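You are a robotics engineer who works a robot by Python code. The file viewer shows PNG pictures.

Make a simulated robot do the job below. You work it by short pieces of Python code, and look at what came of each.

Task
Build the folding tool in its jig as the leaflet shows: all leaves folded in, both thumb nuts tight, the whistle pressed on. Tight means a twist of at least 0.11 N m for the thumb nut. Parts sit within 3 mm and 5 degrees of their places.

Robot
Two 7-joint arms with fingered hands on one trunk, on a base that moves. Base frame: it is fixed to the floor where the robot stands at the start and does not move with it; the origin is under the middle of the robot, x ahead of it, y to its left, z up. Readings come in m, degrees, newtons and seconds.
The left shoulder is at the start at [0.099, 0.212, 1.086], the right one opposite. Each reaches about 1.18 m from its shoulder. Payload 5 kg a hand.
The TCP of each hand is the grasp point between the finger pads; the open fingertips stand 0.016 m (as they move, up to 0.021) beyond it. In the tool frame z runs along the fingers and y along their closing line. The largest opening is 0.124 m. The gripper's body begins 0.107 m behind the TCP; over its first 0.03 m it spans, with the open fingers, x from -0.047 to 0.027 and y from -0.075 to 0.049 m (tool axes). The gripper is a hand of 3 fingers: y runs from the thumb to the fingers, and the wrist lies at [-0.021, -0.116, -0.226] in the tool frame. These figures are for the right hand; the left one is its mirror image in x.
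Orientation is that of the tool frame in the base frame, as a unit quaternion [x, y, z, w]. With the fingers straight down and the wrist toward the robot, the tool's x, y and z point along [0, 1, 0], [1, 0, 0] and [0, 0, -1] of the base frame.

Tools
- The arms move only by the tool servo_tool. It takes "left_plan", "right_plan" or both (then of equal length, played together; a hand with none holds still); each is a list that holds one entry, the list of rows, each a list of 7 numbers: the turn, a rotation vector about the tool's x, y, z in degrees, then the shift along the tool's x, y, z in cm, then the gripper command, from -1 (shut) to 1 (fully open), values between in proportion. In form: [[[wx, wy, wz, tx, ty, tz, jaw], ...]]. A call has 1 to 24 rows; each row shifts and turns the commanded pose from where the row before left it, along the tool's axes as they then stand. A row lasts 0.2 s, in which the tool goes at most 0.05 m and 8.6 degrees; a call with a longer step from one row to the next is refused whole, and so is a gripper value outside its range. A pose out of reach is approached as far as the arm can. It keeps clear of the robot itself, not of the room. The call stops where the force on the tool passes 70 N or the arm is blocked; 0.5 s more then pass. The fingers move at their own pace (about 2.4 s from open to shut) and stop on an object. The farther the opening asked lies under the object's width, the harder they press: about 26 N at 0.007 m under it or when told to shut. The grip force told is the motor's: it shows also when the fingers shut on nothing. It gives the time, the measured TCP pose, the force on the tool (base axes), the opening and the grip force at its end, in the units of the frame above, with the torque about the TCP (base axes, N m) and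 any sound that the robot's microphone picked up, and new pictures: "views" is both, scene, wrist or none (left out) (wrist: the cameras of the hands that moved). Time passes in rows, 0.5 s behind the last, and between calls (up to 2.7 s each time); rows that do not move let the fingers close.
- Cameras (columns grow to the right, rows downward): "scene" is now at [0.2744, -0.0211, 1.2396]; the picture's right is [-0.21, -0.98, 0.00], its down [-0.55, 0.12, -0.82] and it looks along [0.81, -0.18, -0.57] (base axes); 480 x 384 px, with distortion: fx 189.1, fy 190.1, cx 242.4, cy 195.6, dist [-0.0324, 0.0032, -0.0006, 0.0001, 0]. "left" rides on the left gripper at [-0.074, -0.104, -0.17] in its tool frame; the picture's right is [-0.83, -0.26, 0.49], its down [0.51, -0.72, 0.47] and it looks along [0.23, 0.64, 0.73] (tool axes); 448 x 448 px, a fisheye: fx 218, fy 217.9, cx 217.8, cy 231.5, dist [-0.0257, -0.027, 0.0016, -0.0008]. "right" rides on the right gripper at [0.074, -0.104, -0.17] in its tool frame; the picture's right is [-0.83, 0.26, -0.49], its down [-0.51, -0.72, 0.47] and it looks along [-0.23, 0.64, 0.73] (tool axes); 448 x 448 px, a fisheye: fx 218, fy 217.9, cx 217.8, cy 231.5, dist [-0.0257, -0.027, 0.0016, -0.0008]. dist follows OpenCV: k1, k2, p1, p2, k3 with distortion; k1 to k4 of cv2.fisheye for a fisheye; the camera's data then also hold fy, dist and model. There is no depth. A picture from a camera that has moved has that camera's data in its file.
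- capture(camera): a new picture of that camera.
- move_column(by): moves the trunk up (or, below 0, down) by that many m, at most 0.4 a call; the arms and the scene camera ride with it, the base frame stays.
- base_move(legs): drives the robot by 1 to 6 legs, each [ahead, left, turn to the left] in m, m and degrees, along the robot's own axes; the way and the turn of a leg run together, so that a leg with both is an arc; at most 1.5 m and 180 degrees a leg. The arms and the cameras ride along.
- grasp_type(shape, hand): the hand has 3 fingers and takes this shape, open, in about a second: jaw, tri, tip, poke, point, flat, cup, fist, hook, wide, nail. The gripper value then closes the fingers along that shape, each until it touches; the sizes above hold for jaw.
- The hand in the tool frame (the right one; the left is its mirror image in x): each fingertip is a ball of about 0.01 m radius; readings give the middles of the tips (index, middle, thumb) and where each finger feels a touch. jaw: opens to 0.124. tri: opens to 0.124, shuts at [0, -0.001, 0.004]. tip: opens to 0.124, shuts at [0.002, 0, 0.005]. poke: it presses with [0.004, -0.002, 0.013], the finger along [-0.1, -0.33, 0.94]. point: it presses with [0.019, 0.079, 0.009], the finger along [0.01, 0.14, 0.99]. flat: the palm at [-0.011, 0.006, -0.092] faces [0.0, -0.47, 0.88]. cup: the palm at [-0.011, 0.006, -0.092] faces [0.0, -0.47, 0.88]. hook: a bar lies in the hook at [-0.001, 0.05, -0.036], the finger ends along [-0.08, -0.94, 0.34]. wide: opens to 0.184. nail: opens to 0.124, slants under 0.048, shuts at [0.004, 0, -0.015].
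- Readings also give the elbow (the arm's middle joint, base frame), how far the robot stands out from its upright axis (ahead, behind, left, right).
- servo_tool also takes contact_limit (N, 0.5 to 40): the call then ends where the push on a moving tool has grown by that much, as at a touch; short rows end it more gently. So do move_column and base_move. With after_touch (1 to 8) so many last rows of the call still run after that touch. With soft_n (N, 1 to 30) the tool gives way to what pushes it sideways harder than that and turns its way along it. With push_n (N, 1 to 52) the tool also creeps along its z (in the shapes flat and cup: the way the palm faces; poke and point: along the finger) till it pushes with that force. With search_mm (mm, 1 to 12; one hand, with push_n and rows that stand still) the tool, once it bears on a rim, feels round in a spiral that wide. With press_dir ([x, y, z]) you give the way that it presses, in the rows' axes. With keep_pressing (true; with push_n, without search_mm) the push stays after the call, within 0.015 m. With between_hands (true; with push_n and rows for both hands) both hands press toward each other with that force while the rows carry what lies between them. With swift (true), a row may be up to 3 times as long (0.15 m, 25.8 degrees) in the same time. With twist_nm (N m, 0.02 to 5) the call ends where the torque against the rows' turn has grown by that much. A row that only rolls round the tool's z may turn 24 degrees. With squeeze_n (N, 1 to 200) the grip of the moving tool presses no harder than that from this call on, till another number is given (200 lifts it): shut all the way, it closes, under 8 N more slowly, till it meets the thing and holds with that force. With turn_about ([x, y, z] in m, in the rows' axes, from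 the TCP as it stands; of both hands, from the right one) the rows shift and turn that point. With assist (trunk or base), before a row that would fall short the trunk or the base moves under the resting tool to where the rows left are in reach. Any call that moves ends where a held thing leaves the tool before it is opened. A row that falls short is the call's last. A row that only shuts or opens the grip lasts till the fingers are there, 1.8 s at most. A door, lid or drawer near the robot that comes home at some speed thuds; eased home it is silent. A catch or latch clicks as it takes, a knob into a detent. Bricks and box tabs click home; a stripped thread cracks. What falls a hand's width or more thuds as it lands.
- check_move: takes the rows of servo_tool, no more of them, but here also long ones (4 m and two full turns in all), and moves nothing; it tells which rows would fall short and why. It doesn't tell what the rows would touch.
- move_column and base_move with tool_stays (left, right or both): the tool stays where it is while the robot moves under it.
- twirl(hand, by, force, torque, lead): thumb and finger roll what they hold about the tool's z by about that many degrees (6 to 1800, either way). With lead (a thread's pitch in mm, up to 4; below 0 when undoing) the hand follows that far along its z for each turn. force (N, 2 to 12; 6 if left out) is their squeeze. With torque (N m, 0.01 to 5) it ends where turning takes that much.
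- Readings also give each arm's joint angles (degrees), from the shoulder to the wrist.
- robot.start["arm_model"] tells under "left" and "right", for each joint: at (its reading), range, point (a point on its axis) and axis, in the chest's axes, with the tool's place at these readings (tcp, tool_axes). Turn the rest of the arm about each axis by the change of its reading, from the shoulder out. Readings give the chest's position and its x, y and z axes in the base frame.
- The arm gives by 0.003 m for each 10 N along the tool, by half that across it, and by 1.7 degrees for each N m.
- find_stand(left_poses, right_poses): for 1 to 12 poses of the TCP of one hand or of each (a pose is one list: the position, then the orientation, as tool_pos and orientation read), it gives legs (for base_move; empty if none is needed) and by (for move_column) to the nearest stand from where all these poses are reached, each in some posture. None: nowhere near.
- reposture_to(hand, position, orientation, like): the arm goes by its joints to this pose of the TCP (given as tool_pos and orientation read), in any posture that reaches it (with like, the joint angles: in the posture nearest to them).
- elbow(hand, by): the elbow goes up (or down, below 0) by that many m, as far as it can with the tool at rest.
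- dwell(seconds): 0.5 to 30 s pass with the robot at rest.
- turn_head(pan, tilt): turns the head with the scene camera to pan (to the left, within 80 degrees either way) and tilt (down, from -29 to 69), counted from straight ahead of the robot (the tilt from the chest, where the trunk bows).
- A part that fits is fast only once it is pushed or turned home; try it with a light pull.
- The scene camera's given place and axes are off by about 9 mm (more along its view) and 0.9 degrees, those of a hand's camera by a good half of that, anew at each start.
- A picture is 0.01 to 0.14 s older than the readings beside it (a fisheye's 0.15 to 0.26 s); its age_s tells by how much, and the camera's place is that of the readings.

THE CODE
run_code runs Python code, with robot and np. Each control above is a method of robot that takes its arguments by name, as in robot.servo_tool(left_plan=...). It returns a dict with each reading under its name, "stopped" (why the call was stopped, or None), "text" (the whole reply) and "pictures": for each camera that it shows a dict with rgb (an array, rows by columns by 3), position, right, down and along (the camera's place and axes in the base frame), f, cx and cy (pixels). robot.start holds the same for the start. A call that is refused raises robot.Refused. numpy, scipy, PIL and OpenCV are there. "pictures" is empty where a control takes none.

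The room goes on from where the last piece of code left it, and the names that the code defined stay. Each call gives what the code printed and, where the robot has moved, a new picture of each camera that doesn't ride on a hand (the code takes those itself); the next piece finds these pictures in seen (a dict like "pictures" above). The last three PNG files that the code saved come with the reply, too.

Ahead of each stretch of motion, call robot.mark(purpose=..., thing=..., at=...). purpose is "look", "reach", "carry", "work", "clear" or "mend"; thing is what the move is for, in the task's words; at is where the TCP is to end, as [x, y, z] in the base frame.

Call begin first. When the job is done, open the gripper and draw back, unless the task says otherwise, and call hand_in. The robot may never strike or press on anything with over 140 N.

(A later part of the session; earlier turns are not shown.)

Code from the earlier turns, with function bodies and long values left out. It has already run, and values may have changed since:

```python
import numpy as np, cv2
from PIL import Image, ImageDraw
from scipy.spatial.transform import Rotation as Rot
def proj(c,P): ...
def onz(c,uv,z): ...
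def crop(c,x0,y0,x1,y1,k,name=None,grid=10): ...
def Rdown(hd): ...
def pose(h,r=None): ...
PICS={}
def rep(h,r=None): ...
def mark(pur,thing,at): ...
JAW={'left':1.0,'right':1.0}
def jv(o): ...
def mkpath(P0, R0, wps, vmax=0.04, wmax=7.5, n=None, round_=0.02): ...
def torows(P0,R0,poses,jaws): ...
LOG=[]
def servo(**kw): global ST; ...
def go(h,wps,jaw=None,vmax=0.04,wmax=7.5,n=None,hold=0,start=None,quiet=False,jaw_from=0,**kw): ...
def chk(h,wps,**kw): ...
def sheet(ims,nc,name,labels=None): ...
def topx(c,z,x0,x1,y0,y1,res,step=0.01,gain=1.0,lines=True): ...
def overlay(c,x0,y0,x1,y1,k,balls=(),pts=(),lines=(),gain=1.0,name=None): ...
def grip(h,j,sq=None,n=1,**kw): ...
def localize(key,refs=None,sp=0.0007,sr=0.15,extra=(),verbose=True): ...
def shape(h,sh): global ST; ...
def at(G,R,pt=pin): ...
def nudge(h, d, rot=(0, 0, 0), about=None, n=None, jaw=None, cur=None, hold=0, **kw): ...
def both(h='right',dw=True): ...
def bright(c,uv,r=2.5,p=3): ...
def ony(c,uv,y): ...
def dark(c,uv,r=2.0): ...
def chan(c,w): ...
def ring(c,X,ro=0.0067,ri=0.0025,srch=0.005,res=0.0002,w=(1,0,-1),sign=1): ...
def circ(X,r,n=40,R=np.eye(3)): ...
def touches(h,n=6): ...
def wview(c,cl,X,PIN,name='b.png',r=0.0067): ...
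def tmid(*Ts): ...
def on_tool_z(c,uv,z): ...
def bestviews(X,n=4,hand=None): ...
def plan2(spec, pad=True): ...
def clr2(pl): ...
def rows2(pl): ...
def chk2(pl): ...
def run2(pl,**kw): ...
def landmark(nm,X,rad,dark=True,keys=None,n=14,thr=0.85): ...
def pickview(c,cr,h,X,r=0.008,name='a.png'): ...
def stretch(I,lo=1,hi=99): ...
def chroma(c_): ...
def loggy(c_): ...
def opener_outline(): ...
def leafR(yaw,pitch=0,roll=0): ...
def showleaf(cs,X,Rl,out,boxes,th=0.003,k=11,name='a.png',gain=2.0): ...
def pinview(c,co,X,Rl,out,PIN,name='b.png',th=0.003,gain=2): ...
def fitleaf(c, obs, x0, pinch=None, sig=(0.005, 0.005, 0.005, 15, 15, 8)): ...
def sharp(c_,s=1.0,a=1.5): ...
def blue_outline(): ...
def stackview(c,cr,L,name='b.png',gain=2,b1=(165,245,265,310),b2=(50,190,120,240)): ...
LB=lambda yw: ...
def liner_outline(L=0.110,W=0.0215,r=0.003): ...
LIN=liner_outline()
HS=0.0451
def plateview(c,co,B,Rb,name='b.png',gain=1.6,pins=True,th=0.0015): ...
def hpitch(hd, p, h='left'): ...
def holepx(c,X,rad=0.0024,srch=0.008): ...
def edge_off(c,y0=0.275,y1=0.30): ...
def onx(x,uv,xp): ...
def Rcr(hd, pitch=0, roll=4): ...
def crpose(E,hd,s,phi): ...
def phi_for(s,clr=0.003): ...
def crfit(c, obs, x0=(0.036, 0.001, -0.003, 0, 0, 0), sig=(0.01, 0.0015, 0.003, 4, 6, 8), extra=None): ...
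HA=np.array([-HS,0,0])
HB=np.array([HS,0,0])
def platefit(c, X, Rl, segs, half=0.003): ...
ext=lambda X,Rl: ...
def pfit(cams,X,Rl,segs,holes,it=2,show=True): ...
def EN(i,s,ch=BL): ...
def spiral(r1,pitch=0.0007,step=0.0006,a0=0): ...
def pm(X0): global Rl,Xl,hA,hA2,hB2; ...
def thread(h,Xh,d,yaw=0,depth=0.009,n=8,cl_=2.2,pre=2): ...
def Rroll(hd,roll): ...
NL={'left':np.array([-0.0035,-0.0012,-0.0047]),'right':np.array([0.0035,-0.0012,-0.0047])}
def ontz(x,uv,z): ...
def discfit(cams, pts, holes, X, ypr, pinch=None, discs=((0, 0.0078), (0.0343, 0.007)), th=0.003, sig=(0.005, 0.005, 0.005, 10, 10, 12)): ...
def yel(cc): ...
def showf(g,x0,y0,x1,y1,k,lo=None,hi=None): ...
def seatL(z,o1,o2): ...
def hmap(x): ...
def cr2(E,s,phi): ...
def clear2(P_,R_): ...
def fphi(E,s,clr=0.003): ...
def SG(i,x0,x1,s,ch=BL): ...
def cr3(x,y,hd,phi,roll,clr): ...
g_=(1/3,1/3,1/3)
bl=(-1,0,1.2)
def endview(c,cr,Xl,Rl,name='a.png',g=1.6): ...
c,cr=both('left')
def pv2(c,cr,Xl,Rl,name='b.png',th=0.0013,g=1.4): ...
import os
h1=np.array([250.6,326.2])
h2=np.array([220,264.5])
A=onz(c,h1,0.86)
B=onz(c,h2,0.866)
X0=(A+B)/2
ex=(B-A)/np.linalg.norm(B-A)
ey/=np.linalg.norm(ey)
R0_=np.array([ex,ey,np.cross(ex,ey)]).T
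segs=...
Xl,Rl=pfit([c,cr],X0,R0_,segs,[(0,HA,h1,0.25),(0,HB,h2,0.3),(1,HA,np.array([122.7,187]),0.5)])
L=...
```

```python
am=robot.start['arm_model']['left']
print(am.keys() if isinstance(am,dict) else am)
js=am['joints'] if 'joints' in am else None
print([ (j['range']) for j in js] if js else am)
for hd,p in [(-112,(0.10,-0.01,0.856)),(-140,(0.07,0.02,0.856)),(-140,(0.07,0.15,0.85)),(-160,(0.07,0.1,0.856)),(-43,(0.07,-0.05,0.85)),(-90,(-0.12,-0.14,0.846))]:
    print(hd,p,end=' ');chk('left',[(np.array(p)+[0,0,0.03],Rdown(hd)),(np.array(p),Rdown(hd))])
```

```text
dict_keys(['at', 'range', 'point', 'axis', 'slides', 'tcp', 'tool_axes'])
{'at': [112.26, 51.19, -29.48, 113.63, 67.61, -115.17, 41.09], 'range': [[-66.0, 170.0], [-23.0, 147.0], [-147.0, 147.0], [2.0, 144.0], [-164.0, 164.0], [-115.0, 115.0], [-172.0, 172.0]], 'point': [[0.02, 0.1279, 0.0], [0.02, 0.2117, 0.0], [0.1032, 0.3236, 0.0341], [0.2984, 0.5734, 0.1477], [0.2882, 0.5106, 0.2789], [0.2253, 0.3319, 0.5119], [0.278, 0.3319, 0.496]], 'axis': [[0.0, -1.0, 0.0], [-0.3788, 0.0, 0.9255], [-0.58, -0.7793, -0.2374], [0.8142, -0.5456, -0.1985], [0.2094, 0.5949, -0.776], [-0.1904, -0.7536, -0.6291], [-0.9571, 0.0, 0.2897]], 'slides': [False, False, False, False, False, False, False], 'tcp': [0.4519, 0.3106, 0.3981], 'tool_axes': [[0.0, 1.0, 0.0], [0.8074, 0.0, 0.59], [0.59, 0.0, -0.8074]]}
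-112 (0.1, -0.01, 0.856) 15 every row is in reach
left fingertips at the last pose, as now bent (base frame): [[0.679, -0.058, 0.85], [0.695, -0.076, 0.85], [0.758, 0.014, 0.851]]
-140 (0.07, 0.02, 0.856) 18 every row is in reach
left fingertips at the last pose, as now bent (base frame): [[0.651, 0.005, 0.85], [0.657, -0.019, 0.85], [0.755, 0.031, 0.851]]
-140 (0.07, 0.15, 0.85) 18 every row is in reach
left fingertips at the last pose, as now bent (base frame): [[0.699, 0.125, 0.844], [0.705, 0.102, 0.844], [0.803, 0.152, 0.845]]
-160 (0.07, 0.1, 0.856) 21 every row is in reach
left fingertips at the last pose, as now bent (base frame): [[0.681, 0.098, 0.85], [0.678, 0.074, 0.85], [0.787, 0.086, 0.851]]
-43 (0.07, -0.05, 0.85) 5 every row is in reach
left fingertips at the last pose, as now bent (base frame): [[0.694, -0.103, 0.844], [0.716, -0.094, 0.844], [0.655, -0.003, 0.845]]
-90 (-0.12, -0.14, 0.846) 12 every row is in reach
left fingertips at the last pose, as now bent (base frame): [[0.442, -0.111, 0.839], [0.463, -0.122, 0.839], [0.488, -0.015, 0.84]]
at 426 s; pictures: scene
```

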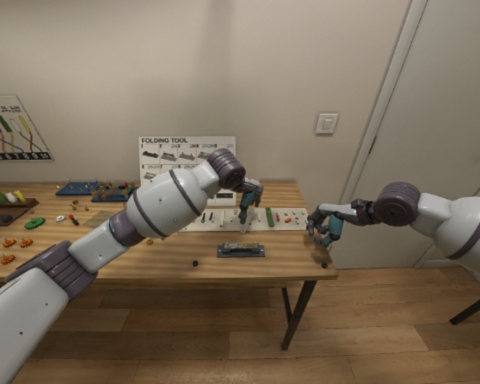

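```python
Rp=Rot.from_euler('ZYX',[-22,-3,-9.5],degrees=True).as_matrix()@Rdown(-90)
Xp=Xl+Rl@[-0.030,0,0]+[0,0,-0.002];Pp=Xp-Rp@NL['left']-[0.0008,0,0];print(Xp,Pp)
mark('mend','second steel liner',Pp)
shape('left','nail')
P0,R0=pose('left')
Pa=Pp+[0,0,0.009]
ps=mkpath(P0,R0,[(Pp+[0.004,-0.004,0.04],Rdown(-95)),(Pa+[0,0,0.008],Rp),(Pa,Rp)],n=19)
JAW['left']=jv(0.031)
r=servo(left_plan=[torows(P0,R0,ps,[JAW['left']]*len(ps))]);rep('left')
c,cr=both('left')
L=[Xl+LIN@Rl.T];tp=[c['tcp']+c['Rt']@np.array([-0.0035,y_,-0.0047]) for y_ in(0.019,-0.021)];print([(t-Xl)@Rl*1000 for t in tp],tp)
sheet([overlay(c,130,220,270,330,7,lines=ll,pts=pp,gain=1.4) for ll,pp in ((L,tp),([],[]))]+[overlay(cr,100,145,180,205,12,lines=ll,pts=pp,gain=1.8) for ll,pp in((L,tp),([],[]))],2,'a.png')
```

```text
[ 0.1078 -0.0131  0.8573] [ 0.1097 -0.0164  0.853 ]
nail 0.1167 [[-0.0005, 0.0704, 0.0026], [0.0137, -0.0049, -0.0509], [0.0004, -0.069, 0.0033]]
left t 431.1 P [ 0.1114 -0.0151  0.8608] hd -112.8 z [-0.014 -0.177 -0.984] F [-0.1 -0.3  0.9] M [ 0.017 -0.015 -0.01 ] open 0.0317 g 0.1 q [86.0, 23.4, -54.0, 75.5, 98.9, -83.6, -72.5] stop None
touch None tips [[-0.0037, 0.0268, -0.0152], [-0.0033, -0.0275, -0.016]] open 0.0317 meanF [ 0.1  0.3 -0. ]
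L156 leaf pts 0 rms None {'jsL': [-0.0, 0.1]} d [ 1.18 -0.15 -0.44] [-0.03 -0.04 -0.05] tcp [ 0.112  -0.0157  0.8607]
R156 leaf pts 15 rms 0.12 {'jsR': [-0.0, -0.1]} d [0.18 0.2  0.14] [ 0.01  0.01 -0.02] tcp [-0.0004 -0.2302  0.91  ]
[array([-28.2354, -20.1127,   5.1131]), array([-28.3724,  19.874 ,   6.1383])] [array([ 0.1015, -0.0308,  0.8683]), array([0.1168, 0.0055, 0.8617])]
at 432 s; pictures: scene, a.png
```

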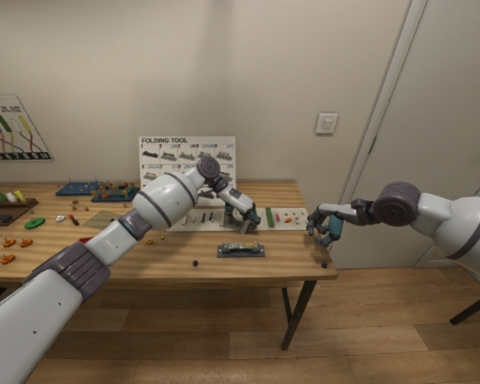

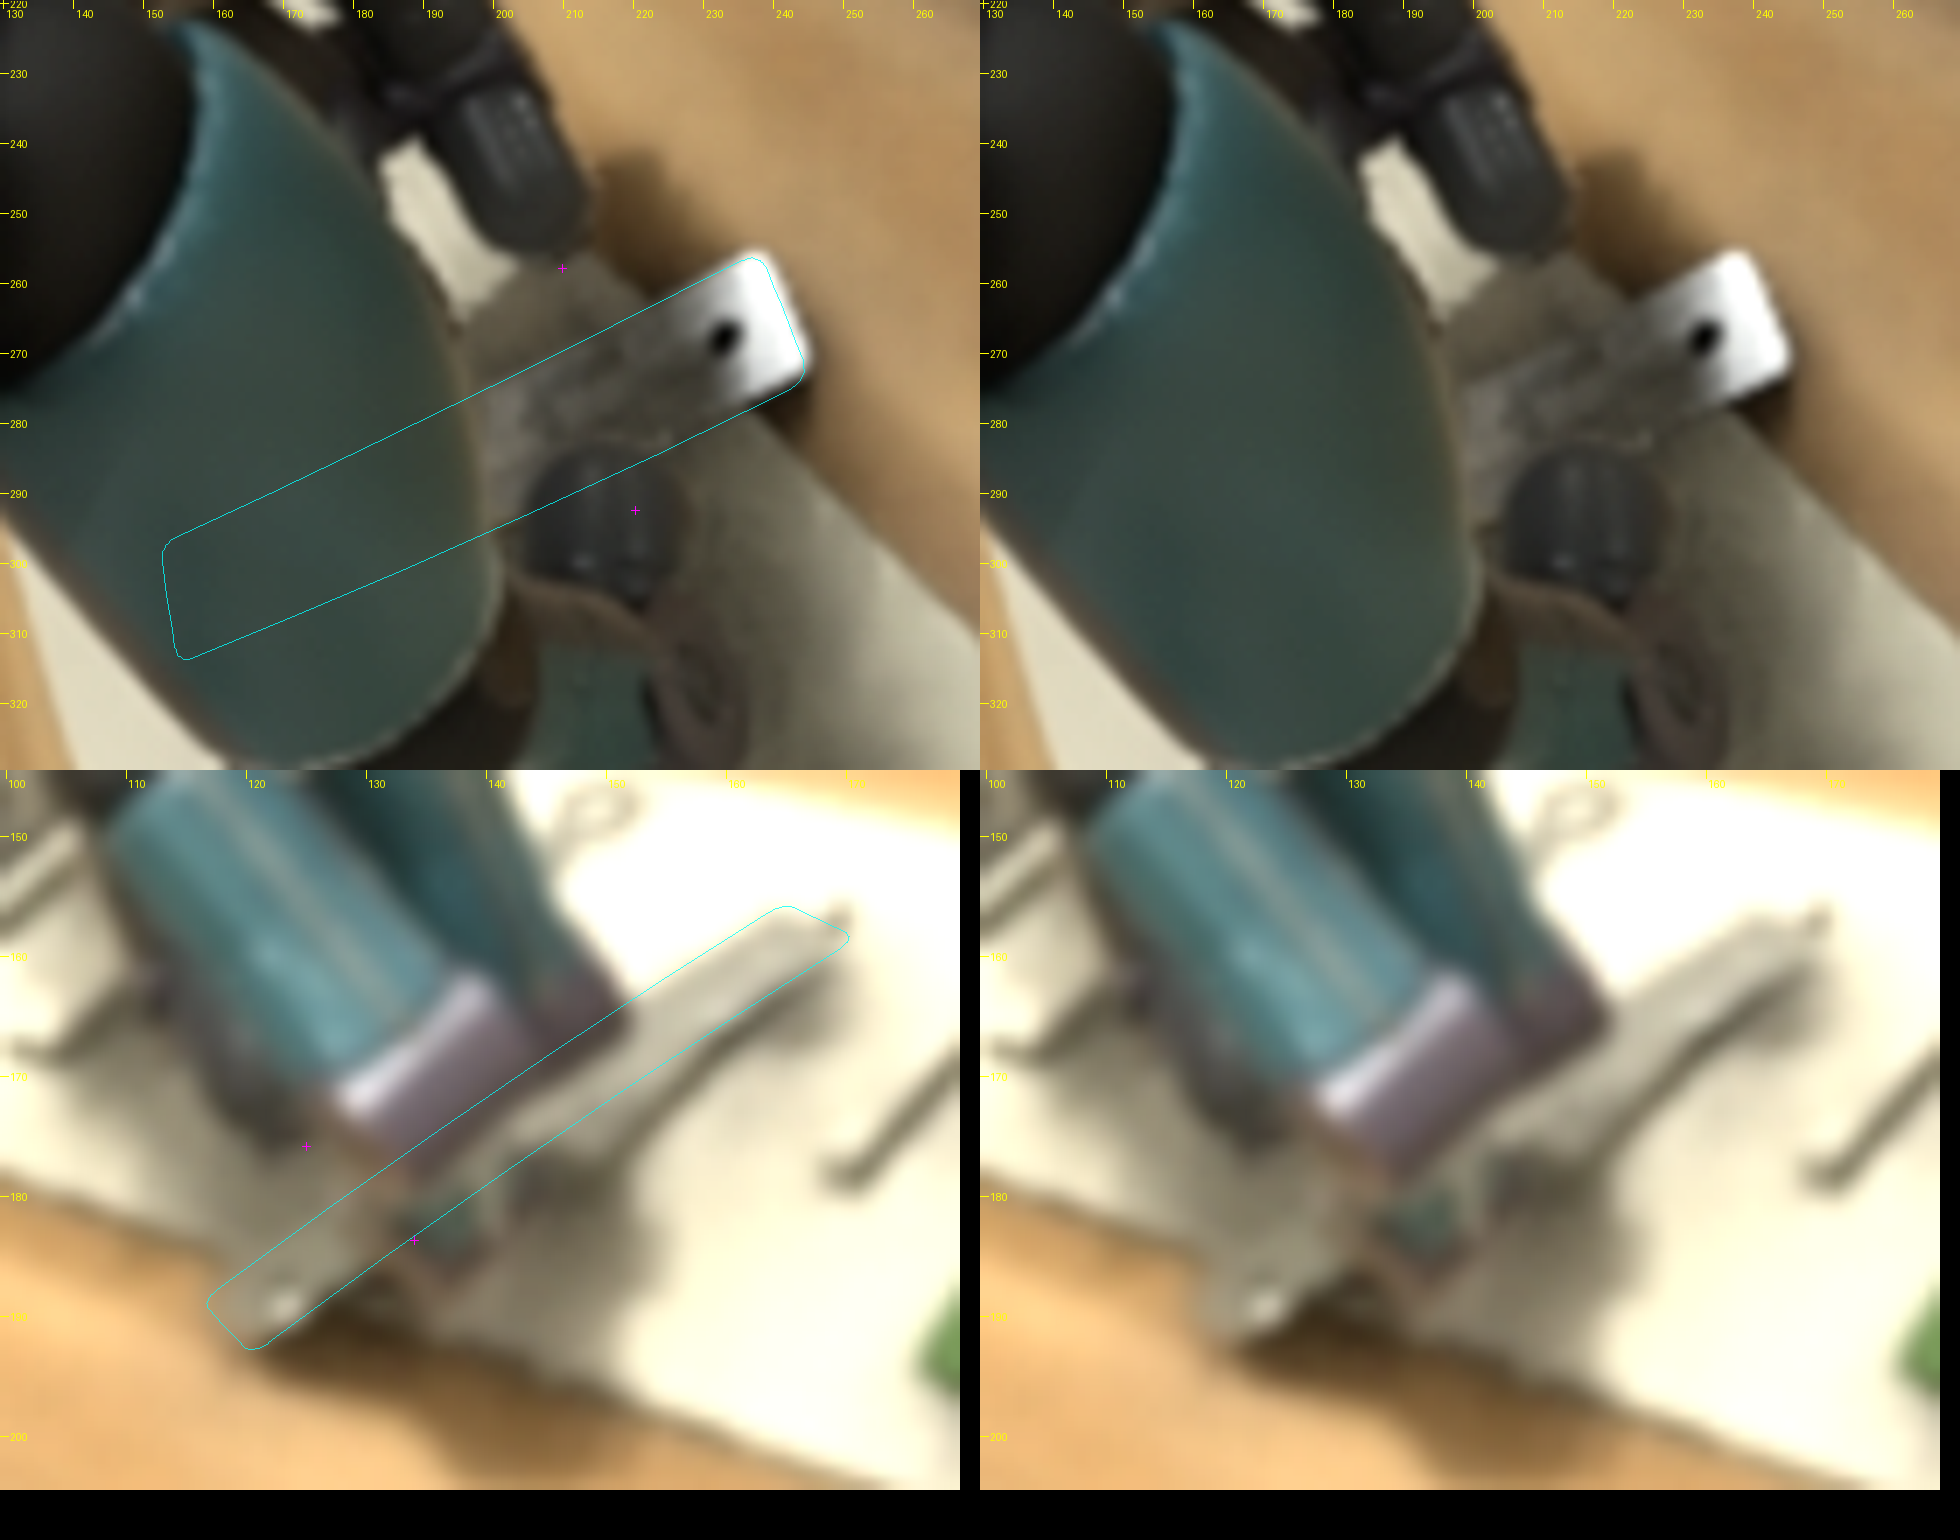

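```python
P0,R0=pose('left')
r=nudge('left',R0[:,2]*0.0078,n=5,contact_limit=2.0)
grip('left',-1,4)
c,cr=both('left')
sheet([overlay(c,130,220,270,330,7,gain=1.4),overlay(cr,100,145,180,205,12,gain=1.8)],2,'a.png')
```

```text
left t 432.8 P [ 0.1101 -0.0171  0.854 ] hd -112.7 z [-0.015 -0.171 -0.985] F [0.3 0.9 0.5] M [ 0.022 -0.002  0.02 ] open 0.0316 g 0.0 q [85.6, 23.1, -54.1, 75.2, 98.5, -83.3, -72.8] stop None
left t 434.5 P [ 0.1102 -0.0171  0.854 ] hd -112.8 z [-0.012 -0.175 -0.984] F [ 0.2  0.9 -0.8] M [-0.004 -0.045 -0.01 ] open 0.0095 g 3.9 q [85.6, 23.1, -54.1, 75.2, 98.5, -83.3, -72.8] stop None
   tips [[-0.0062, 0.013, -0.0138], [0.0129, -0.0048, -0.0627], [-0.0024, -0.0188, -0.0166]] ['left_touch: [[-0.0003, 0.0058, -0.0058], -, [-0.0055, -0.0136, -0.006]]']
touch [[-0.0001, 0.006, -0.0065], None, [-0.006, -0.0141, -0.0064]] tips [[-0.0062, 0.013, -0.0138], [-0.0024, -0.0188, -0.0166]] open 0.01 meanF [-0.2  0.2  0.2]
L157 leaf pts 0 rms None {'jsL': [-0.0, 0.0]} d [ 0.93 -0.35 -0.29] [-0.02 -0.02 -0.03] tcp [ 0.1115 -0.0179  0.8535]
R157 leaf pts 15 rms 0.12 {'jsR': [-0.0, -0.1]} d [0.15 0.13 0.1 ] [-0.    0.01 -0.03] tcp [-0.0005 -0.2303  0.91  ]
at 435 s; pictures: scene, a.png
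```

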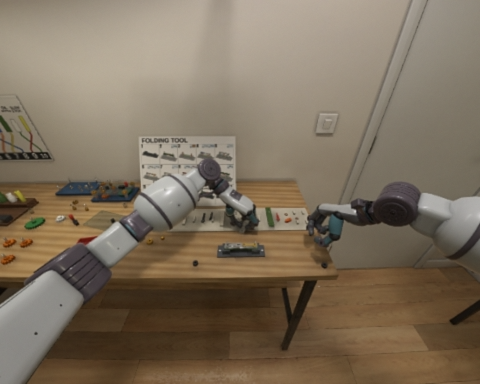

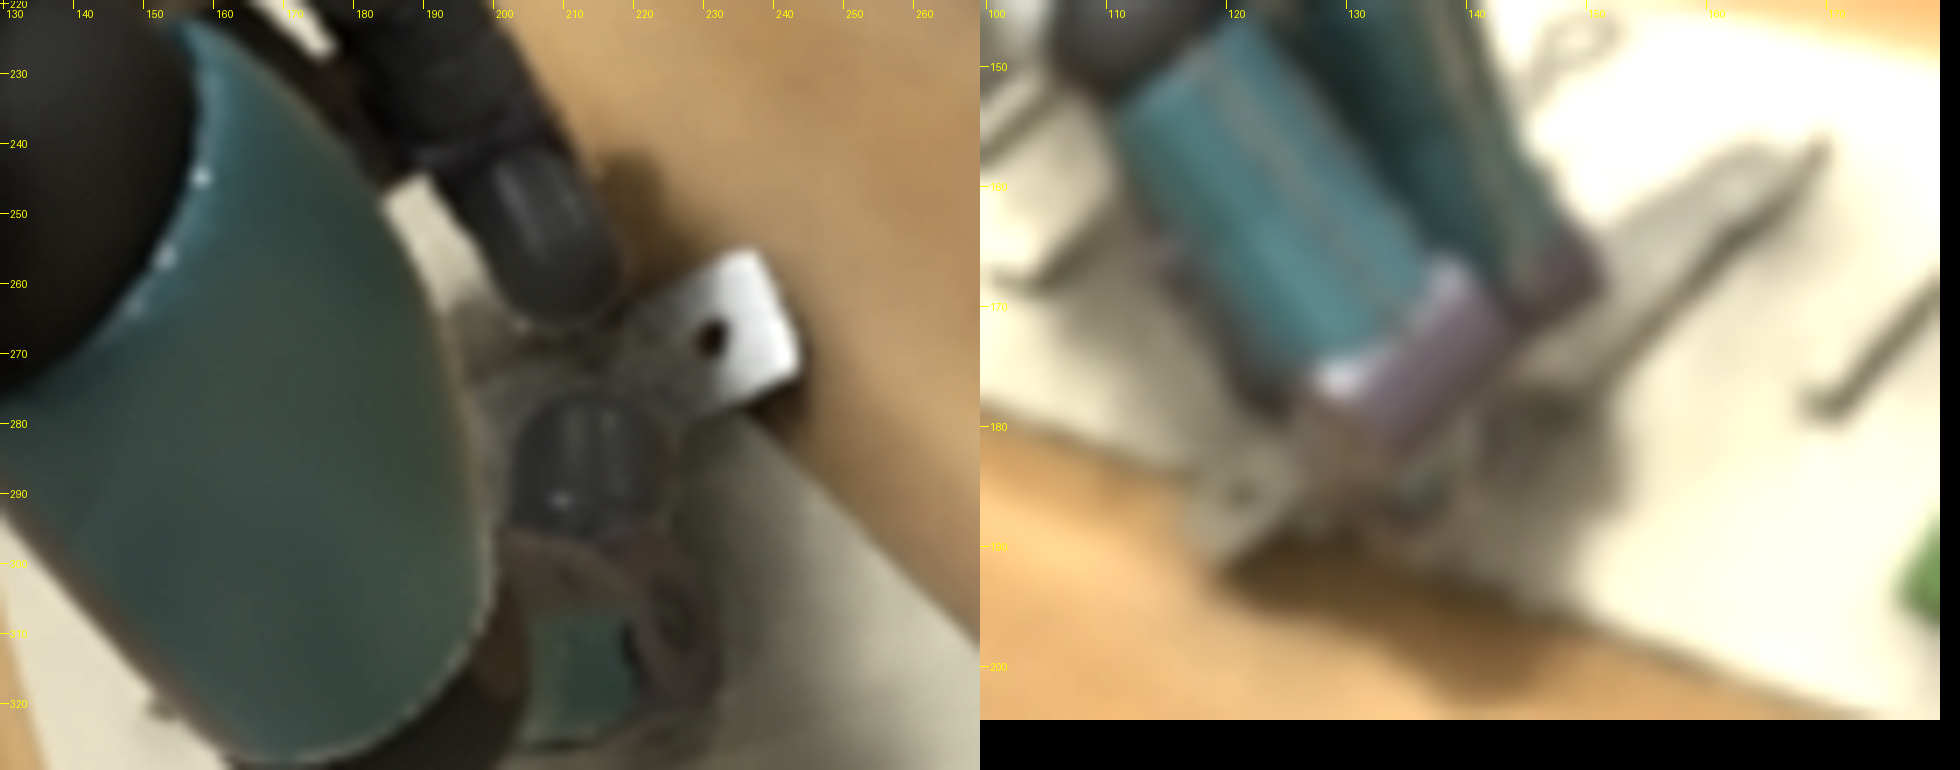

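```python
Gt=np.array([-0.003,-0.004,-0.0064]);P0,R0=pose('left');print(P0+R0@Gt)
def wp(x,y,z,psi,roll=0): return at([x,y,z],Rot.from_euler('ZYX',[psi-3,0,roll],degrees=True).as_matrix()@Rdown(-90),Gt)
wps=[wp(0.089,-0.002,0.860,-24,-6),wp(0.073,0.024,0.8595,-42,-1),wp(0.072,0.055,0.859,-59),wp(0.071,0.155,0.859,-58),wp(0.04,0.2,0.859,-34),wp(-0.005,0.214,0.857,-8),wp(-0.04,0.218,0.8535,0)]
mark('mend','second steel liner',wps[-1][0])
r=go('left',wps,n=24)
c,cr=both('left')
Image.fromarray(c['rgb']).resize((896,896),Image.BICUBIC).save('b.png')
sheet([topx(cc,0.851,-0.11,0.10,0.13,0.30,0.00025,gain=1.3,lines=False) for cc in(c,cr)],2,'a.png')
```

```text
[ 0.1091 -0.0112  0.8595]
left t 436.1 P [ 0.0954 -0.0091  0.8527] hd -115.5 z [-0.036 -0.111 -0.993] F [ 0.   0.8 -0.3] M [0.015 0.017 0.03 ] open 0.0001 g 1.8 q [85.5, 23.2, -55.6, 75.9, 97.7, -86.4, -72.7] stop stopped in row 4 (left hand): the held thing left the tool; the commanded pose is now the measured one
   err mm [ 132.6 -222.9    5.6] deg [ -6.67   0.78 -22.44] rows 24
touch None tips [[-0.0062, 0.0059, -0.0154], [-0.0027, -0.0102, -0.0168]] open 0.0001 meanF [-0.2 -0.2 -0.2]
L158 leaf pts 0 rms None {'jsL': [-0.1, 0.3], 'nutL': [0.1, -0.2]} d [ 1.69 -0.59  0.31] [0.16 0.1  0.15] tcp [ 0.0961 -0.0099  0.8532]
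R158 leaf pts 17 rms 0.19 {'jsR': [-0.0, -0.0]} d [-0.17 -0.21  0.07] [ 0.02  0.   -0.01] tcp [-0.0007 -0.2306  0.91  ]
at 437 s; pictures: scene, b.png, a.png
```

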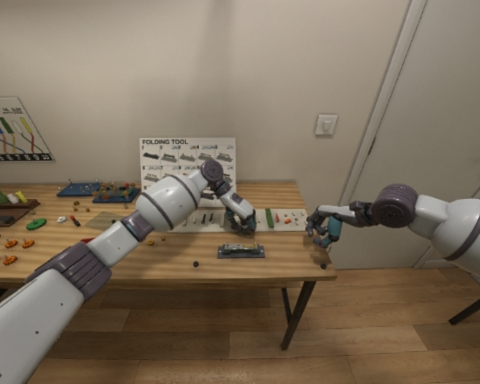

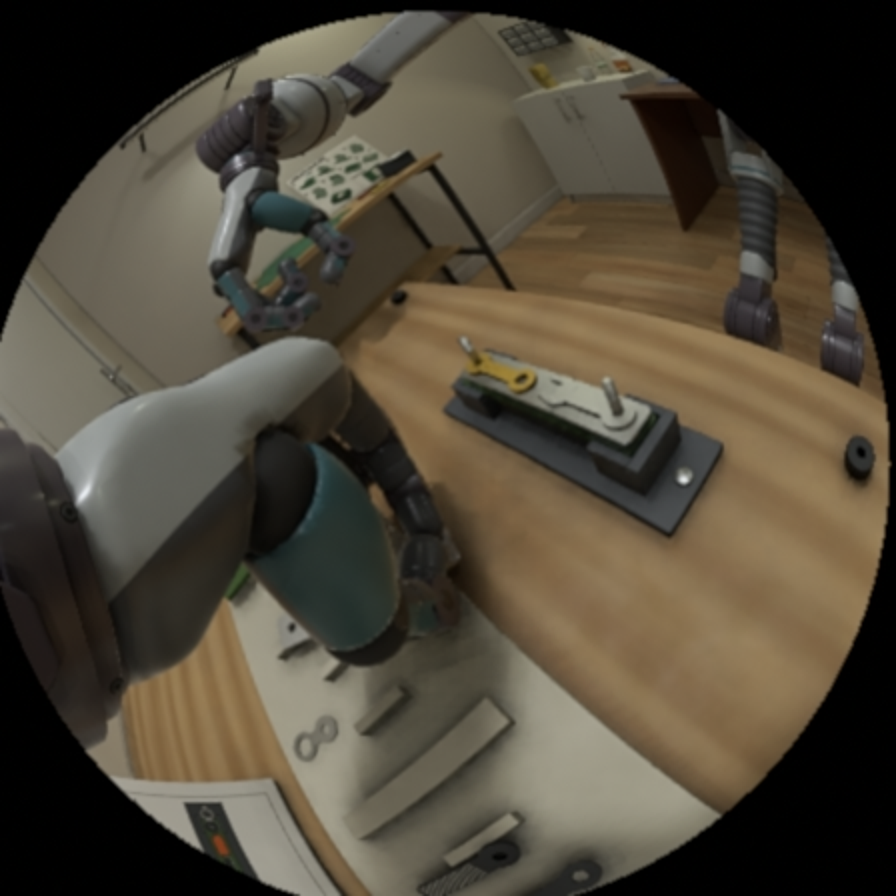

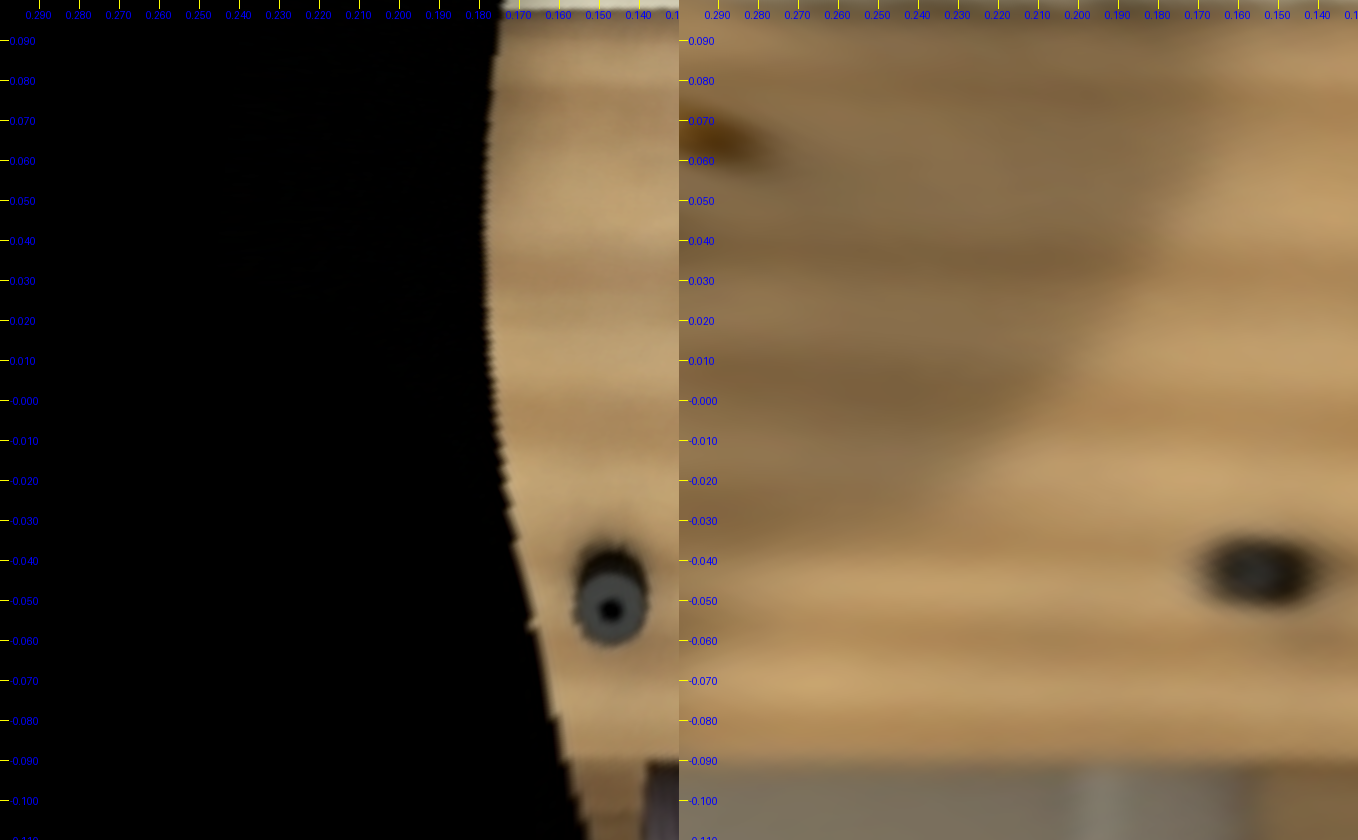

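```python
L=[Xl+LIN@Rl.T]
sheet([overlay(c,120,230,260,340,7,lines=ll,gain=1.6) for ll in (L,[])]+[overlay(cr,100,145,180,205,12,lines=ll,gain=1.8) for ll in(L,[])],2,'a.png')
print(LOG[-1][0]['left_plan'][0][:5])
```

```text
[[0.9665971676145699, -1.077915647832806, 1.1972284982287558, -0.7401024304544622, 0.020287327490135308, -0.04229606424974564, -1.0], [2.0712796448883735, -2.3098192453560142, 2.5654896390616155, -1.3526257650857738, -0.026717311697470887, -0.06256690651260986, -1.0], [1.6103136987757078, -0.7435493038901565, 4.905940370072565, -1.0443073719645044, -0.31321110747567293, -0.03273933587930265, -1.0], [1.4252291419461605, -0.31593149698841816, 5.1654343161084535, -0.8792535542365296, -0.3192637773166278, -0.00015531779559078138, -1.0], [1.42522914194616, -0.31593149698841755, 5.16543431610845, -0.7595503120669562, -0.3888070955452577, 0.007868570388056615, -1.0]]
at 437 s; pictures: a.png
```

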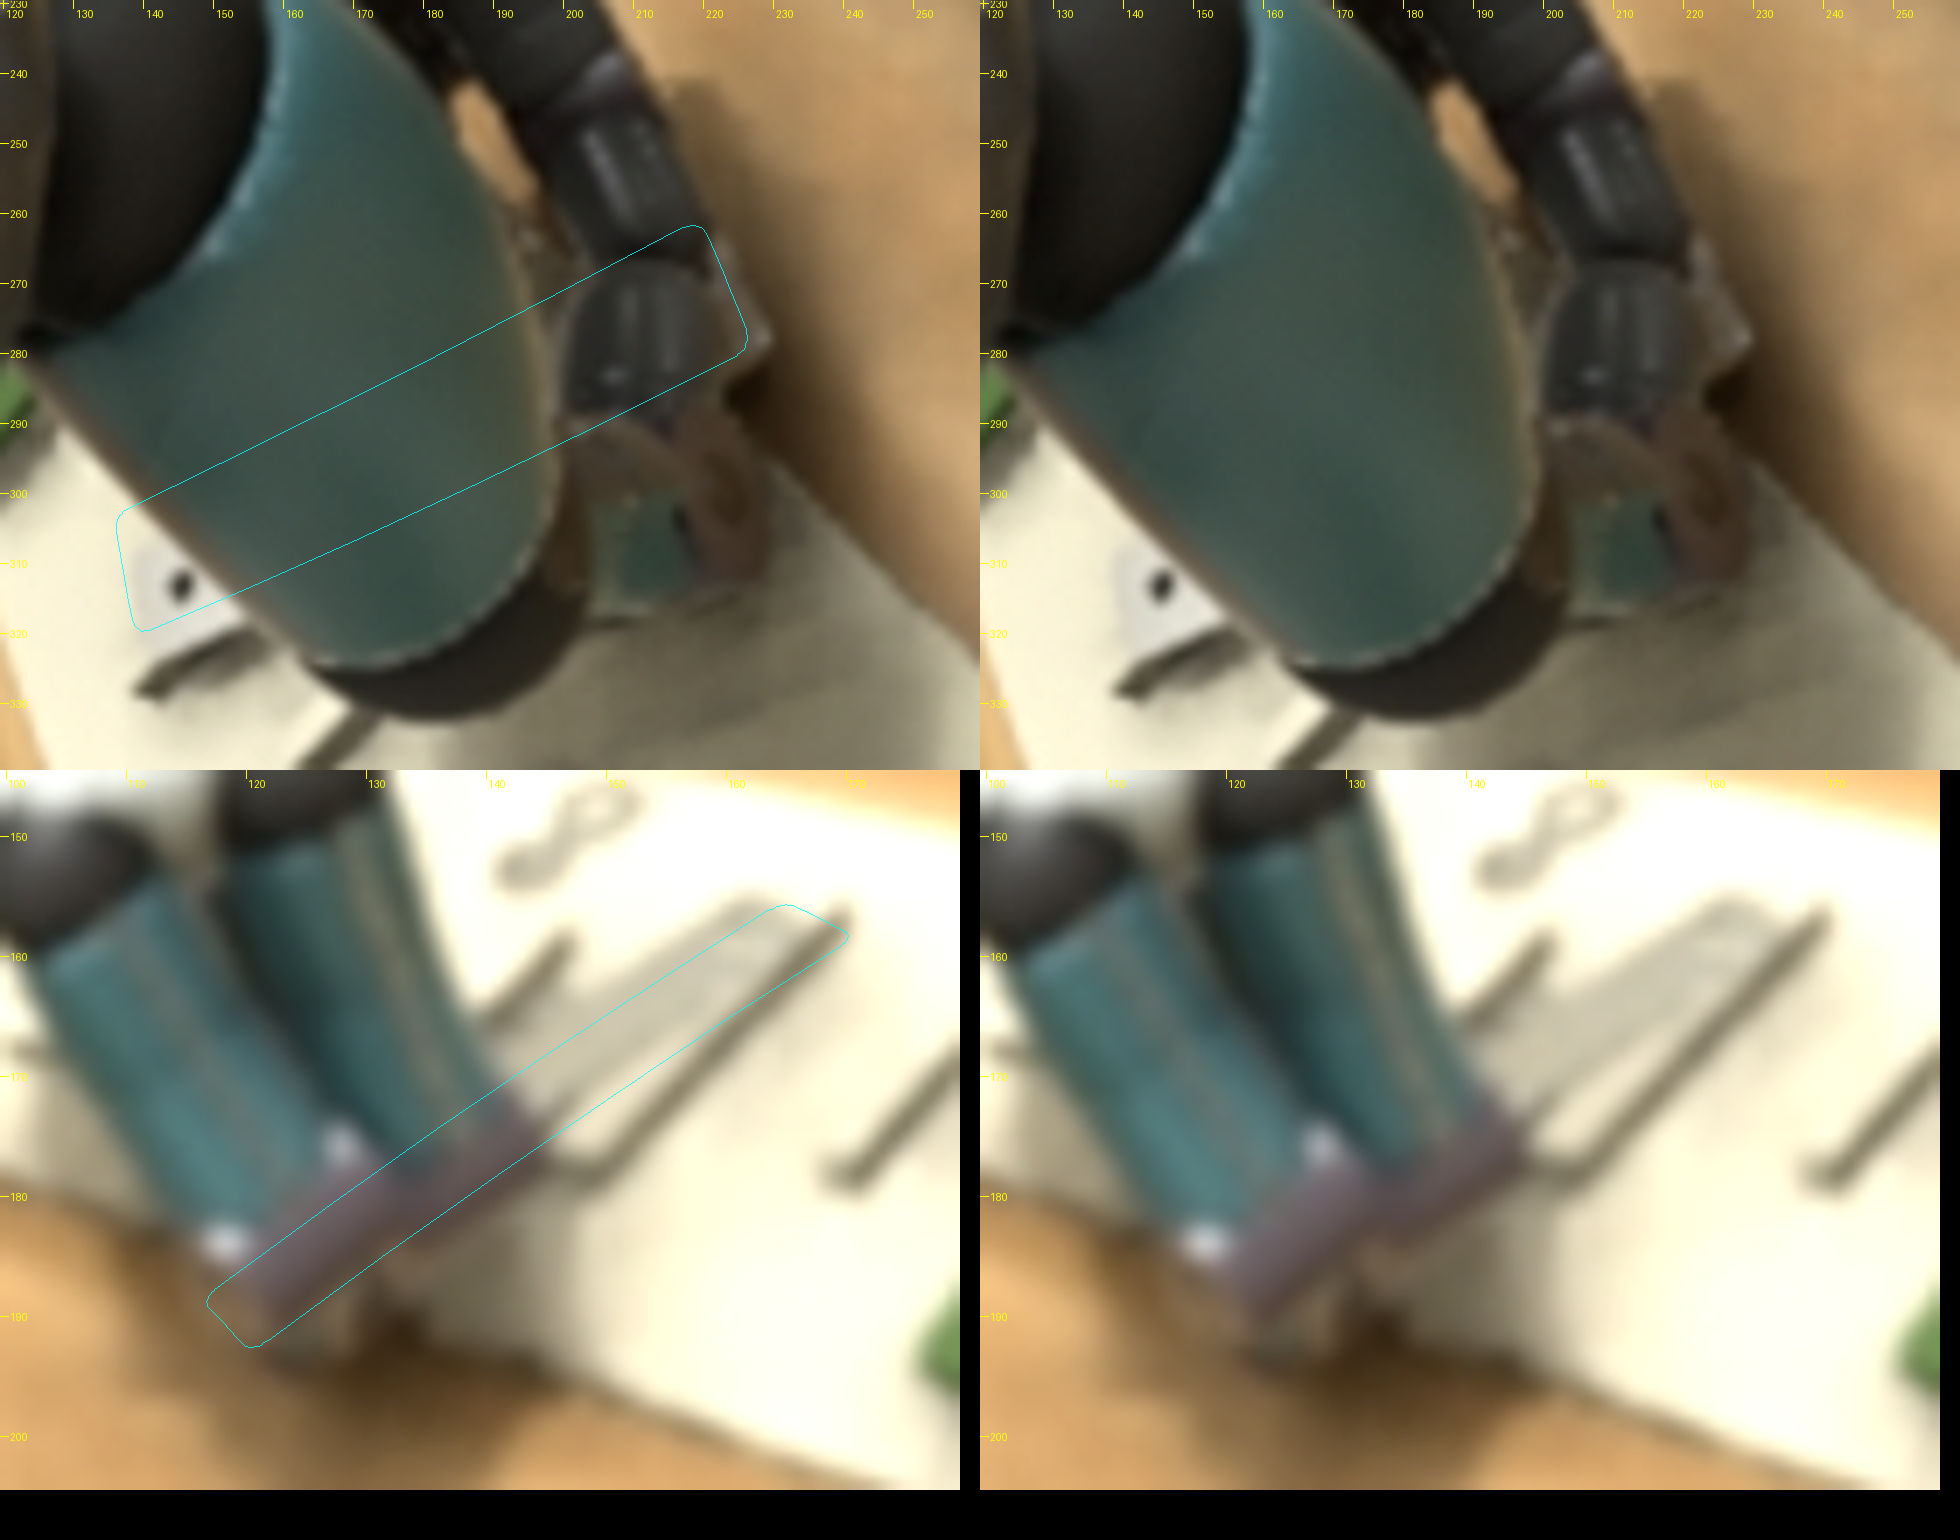

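```python
def planeview(cc,P_,R_,xoff,y0,y1,z0,z1,res=0.0002,gain=1.8):
    ys=np.arange(y0,y1,res);zs=np.arange(z0,z1,res);Y,Z=np.meshgrid(ys,zs)
    X=P_+np.stack([np.full_like(Y,xoff),Y,Z],-1)@R_.T;uv=proj(cc,X.reshape(-1,3)).reshape(*Y.shape,2).astype(np.float32)
    im=cv2.remap(np.clip(cc['rgb']*gain,0,255).astype(np.uint8),uv[...,0],uv[...,1],cv2.INTER_CUBIC);I=Image.fromarray(im);d=ImageDraw.Draw(I,'RGBA')
    for y in np.arange(np.ceil(y0*100)/100,y1,0.01): d.line([(y-y0)/res,0,(y-y0)/res,I.height],fill=(255,255,0,50));d.text(((y-y0)/res+2,0),'%d'%round(y*1000),fill=(255,255,0))
    for z in np.arange(np.ceil(z0*100)/100,z1,0.01): d.line([0,(z-z0)/res,I.width,(z-z0)/res],fill=(255,255,0,50));d.text((0,(z-z0)/res+1),'%d'%round(z*1000),fill=(255,255,0))
    return I
import cv2
a=PICS['L146'];Pr,Rr=pose('right');print((a['position']-Pr)@Rr)
b=PICS['R149'];Pl,Rl2=PICS['L149']['tcp'],PICS['L149']['Rt'];print((b['position']-Pl)@Rl2)
sheet([planeview(localize('L146'),Pr,Rr,0.005,-0.09,0.09,-0.13,0.01),planeview(localize('L149'),Pr,Rr,0.005,-0.09,0.09,-0.13,0.01)],2,'a.png')
```

```text
[0.3165 0.0432 0.037 ]
[-0.2036  0.2152 -0.2487]
L146 leaf pts 9 rms 0.1 {'jsL': [-0.1, 0.0]} d [ 2.39 -0.72 -0.01] [ 0.04  0.   -0.2 ] tcp [ 0.1425 -0.0325  0.8765]
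L149 leaf pts 0 rms None {'jsL': [-0.0, 0.1]} d [ 1.61  0.45 -0.27] [-0.02 -0.03 -0.15] tcp [ 0.1233 -0.0341  0.857 ]
at 437 s; pictures: a.png
```

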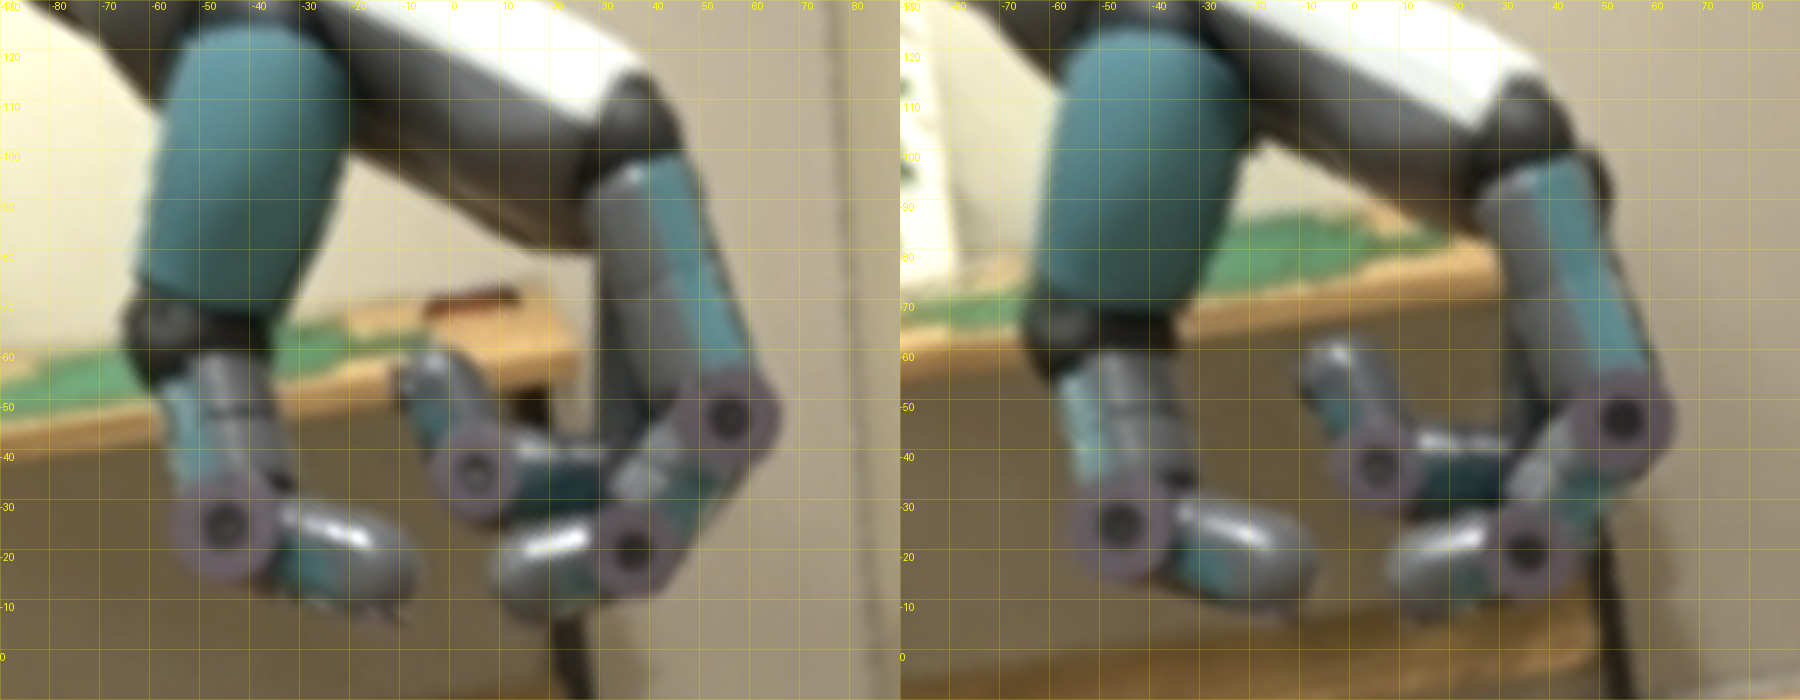

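```python
X0=Xl+[-0.001,0.003,0];R0_=Rot.from_euler('ZYX',[-19,-6,-11],degrees=True).as_matrix()
segs=[SG(0,0.04,0.052,1,g_),EN(0,-1,bl),SG(0,-0.053,-0.048,1,bl),SG(1,0.01,0.045,1,g_),SG(1,0.005,0.04,-1,g_)]
Xl,Rl=pfit([c,cr],X0,R0_,segs,[(0,HB,np.array([145.3,313]),0.3)])
print('ends',Xl+Rl@[-0.055,0,0],Xl+Rl@[0.055,0,0])
L=[Xl+LIN@Rl.T]+[circ(Xl+Rl@[s*HS,0,0],0.0024,R=Rl) for s in(1,-1)]
sheet([overlay(c,120,230,260,340,7,lines=L,gain=1.6),overlay(cr,100,145,180,205,12,lines=L,gain=1.5)],2,'a.png')
```

```text
X [135.  -20.2 862.1] ypr [-18.7  -5.9  -8. ] grow [0.14 0.06] sd [0.27 0.5  0.72] [2.5 1.3 0.7] res [-0.3  0.  -0.  -0.2  0.1  0.1  0.3]
hole-pin [ 87.55  38.5  -45.01]
hole-pin [172.36 -80.72 -35.79]
ends [ 0.0831 -0.0026  0.8565] [ 0.1868 -0.0377  0.8677]
at 437 s; pictures: a.png
```

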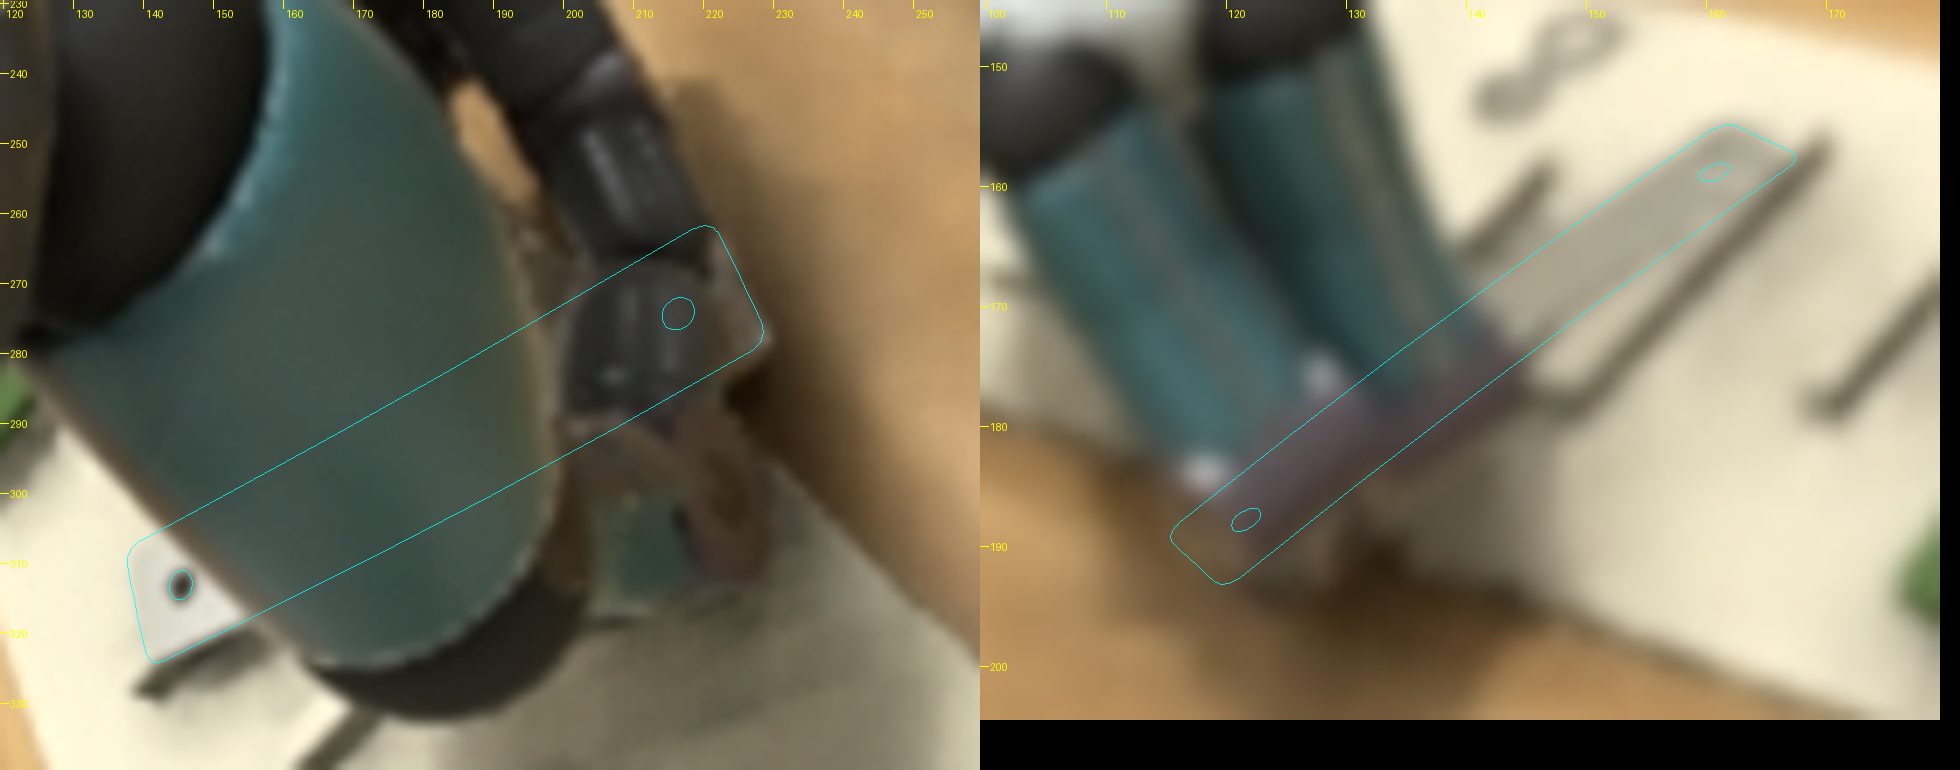

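```python
Rp=Rot.from_euler('ZYX',[-19,-3,-9.0],degrees=True).as_matrix()@Rdown(-90)
Xp=Xl+Rl@[-0.032,0,0]+[0,0,-0.0021];Pp=Xp-Rp@NL['left']-[0.0008,0,0];print(Xp,Pp)
mark('mend','second steel liner',Pp)
P0,R0=pose('left')
Pa=Pp+[0,0,0.006]
ps=mkpath(P0,R0,[(P0+[0.002,0,0.005],R0),(Pa,Rp)],n=5)+[(Pa+(Pp-Pa)*k/4,Rp) for k in range(1,5)]
JAW['left']=jv(0.028)
r=servo(left_plan=[torows(P0,R0,ps,[-1]+[JAW['left']]*(len(ps)-1))],contact_limit=2.0);rep('left')
c,cr=both('left')
L=[Xl+LIN@Rl.T];tp=[c['tcp']+c['Rt']@np.array([-0.0035,y_,-0.0047]) for y_ in(0.017,-0.019)];print([(t-Xl)@Rl*1000 for t in tp],tp)
sheet([overlay(c,130,220,270,330,7,lines=L,pts=tp,gain=1.4),overlay(cr,100,145,180,205,12,lines=L,pts=tp,gain=1.8)],2,'a.png')
```

```text
[ 0.1048 -0.01    0.8567] [ 0.1069 -0.013   0.8525]
left t 438.8 P [ 0.106  -0.0139  0.8544] hd -109.8 z [-0.003 -0.17  -0.986] F [ 0.4  0.7 -0.3] M [ 0.013 -0.006 -0.01 ] open 0.028 g 0.0 q [83.7, 24.1, -53.4, 77.3, 96.8, -81.5, -70.0] stop None
touch None tips [[-0.004, 0.0241, -0.0149], [-0.0031, -0.0252, -0.0172]] open 0.028 meanF [-0.1 -0.1  0. ]
L159 leaf pts 0 rms None {'jsL': [-0.1, 0.0]} d [ 1.28 -0.33 -0.32] [-0.02 -0.02 -0.04] tcp [ 0.1071 -0.0148  0.8541]
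R159 leaf pts 16 rms 0.12 {'jsR': [-0.0, -0.1]} d [0.21 0.14 0.1 ] [ 0.    0.01 -0.02] tcp [-0.0004 -0.2302  0.91  ]
[array([-32.0906, -19.98  ,  -0.2741]), array([-31.9447,  16.0097,  -1.1225])] [array([ 0.0981, -0.0286,  0.8613]), array([0.1102, 0.0048, 0.8555])]
at 439 s; pictures: scene, a.png
```

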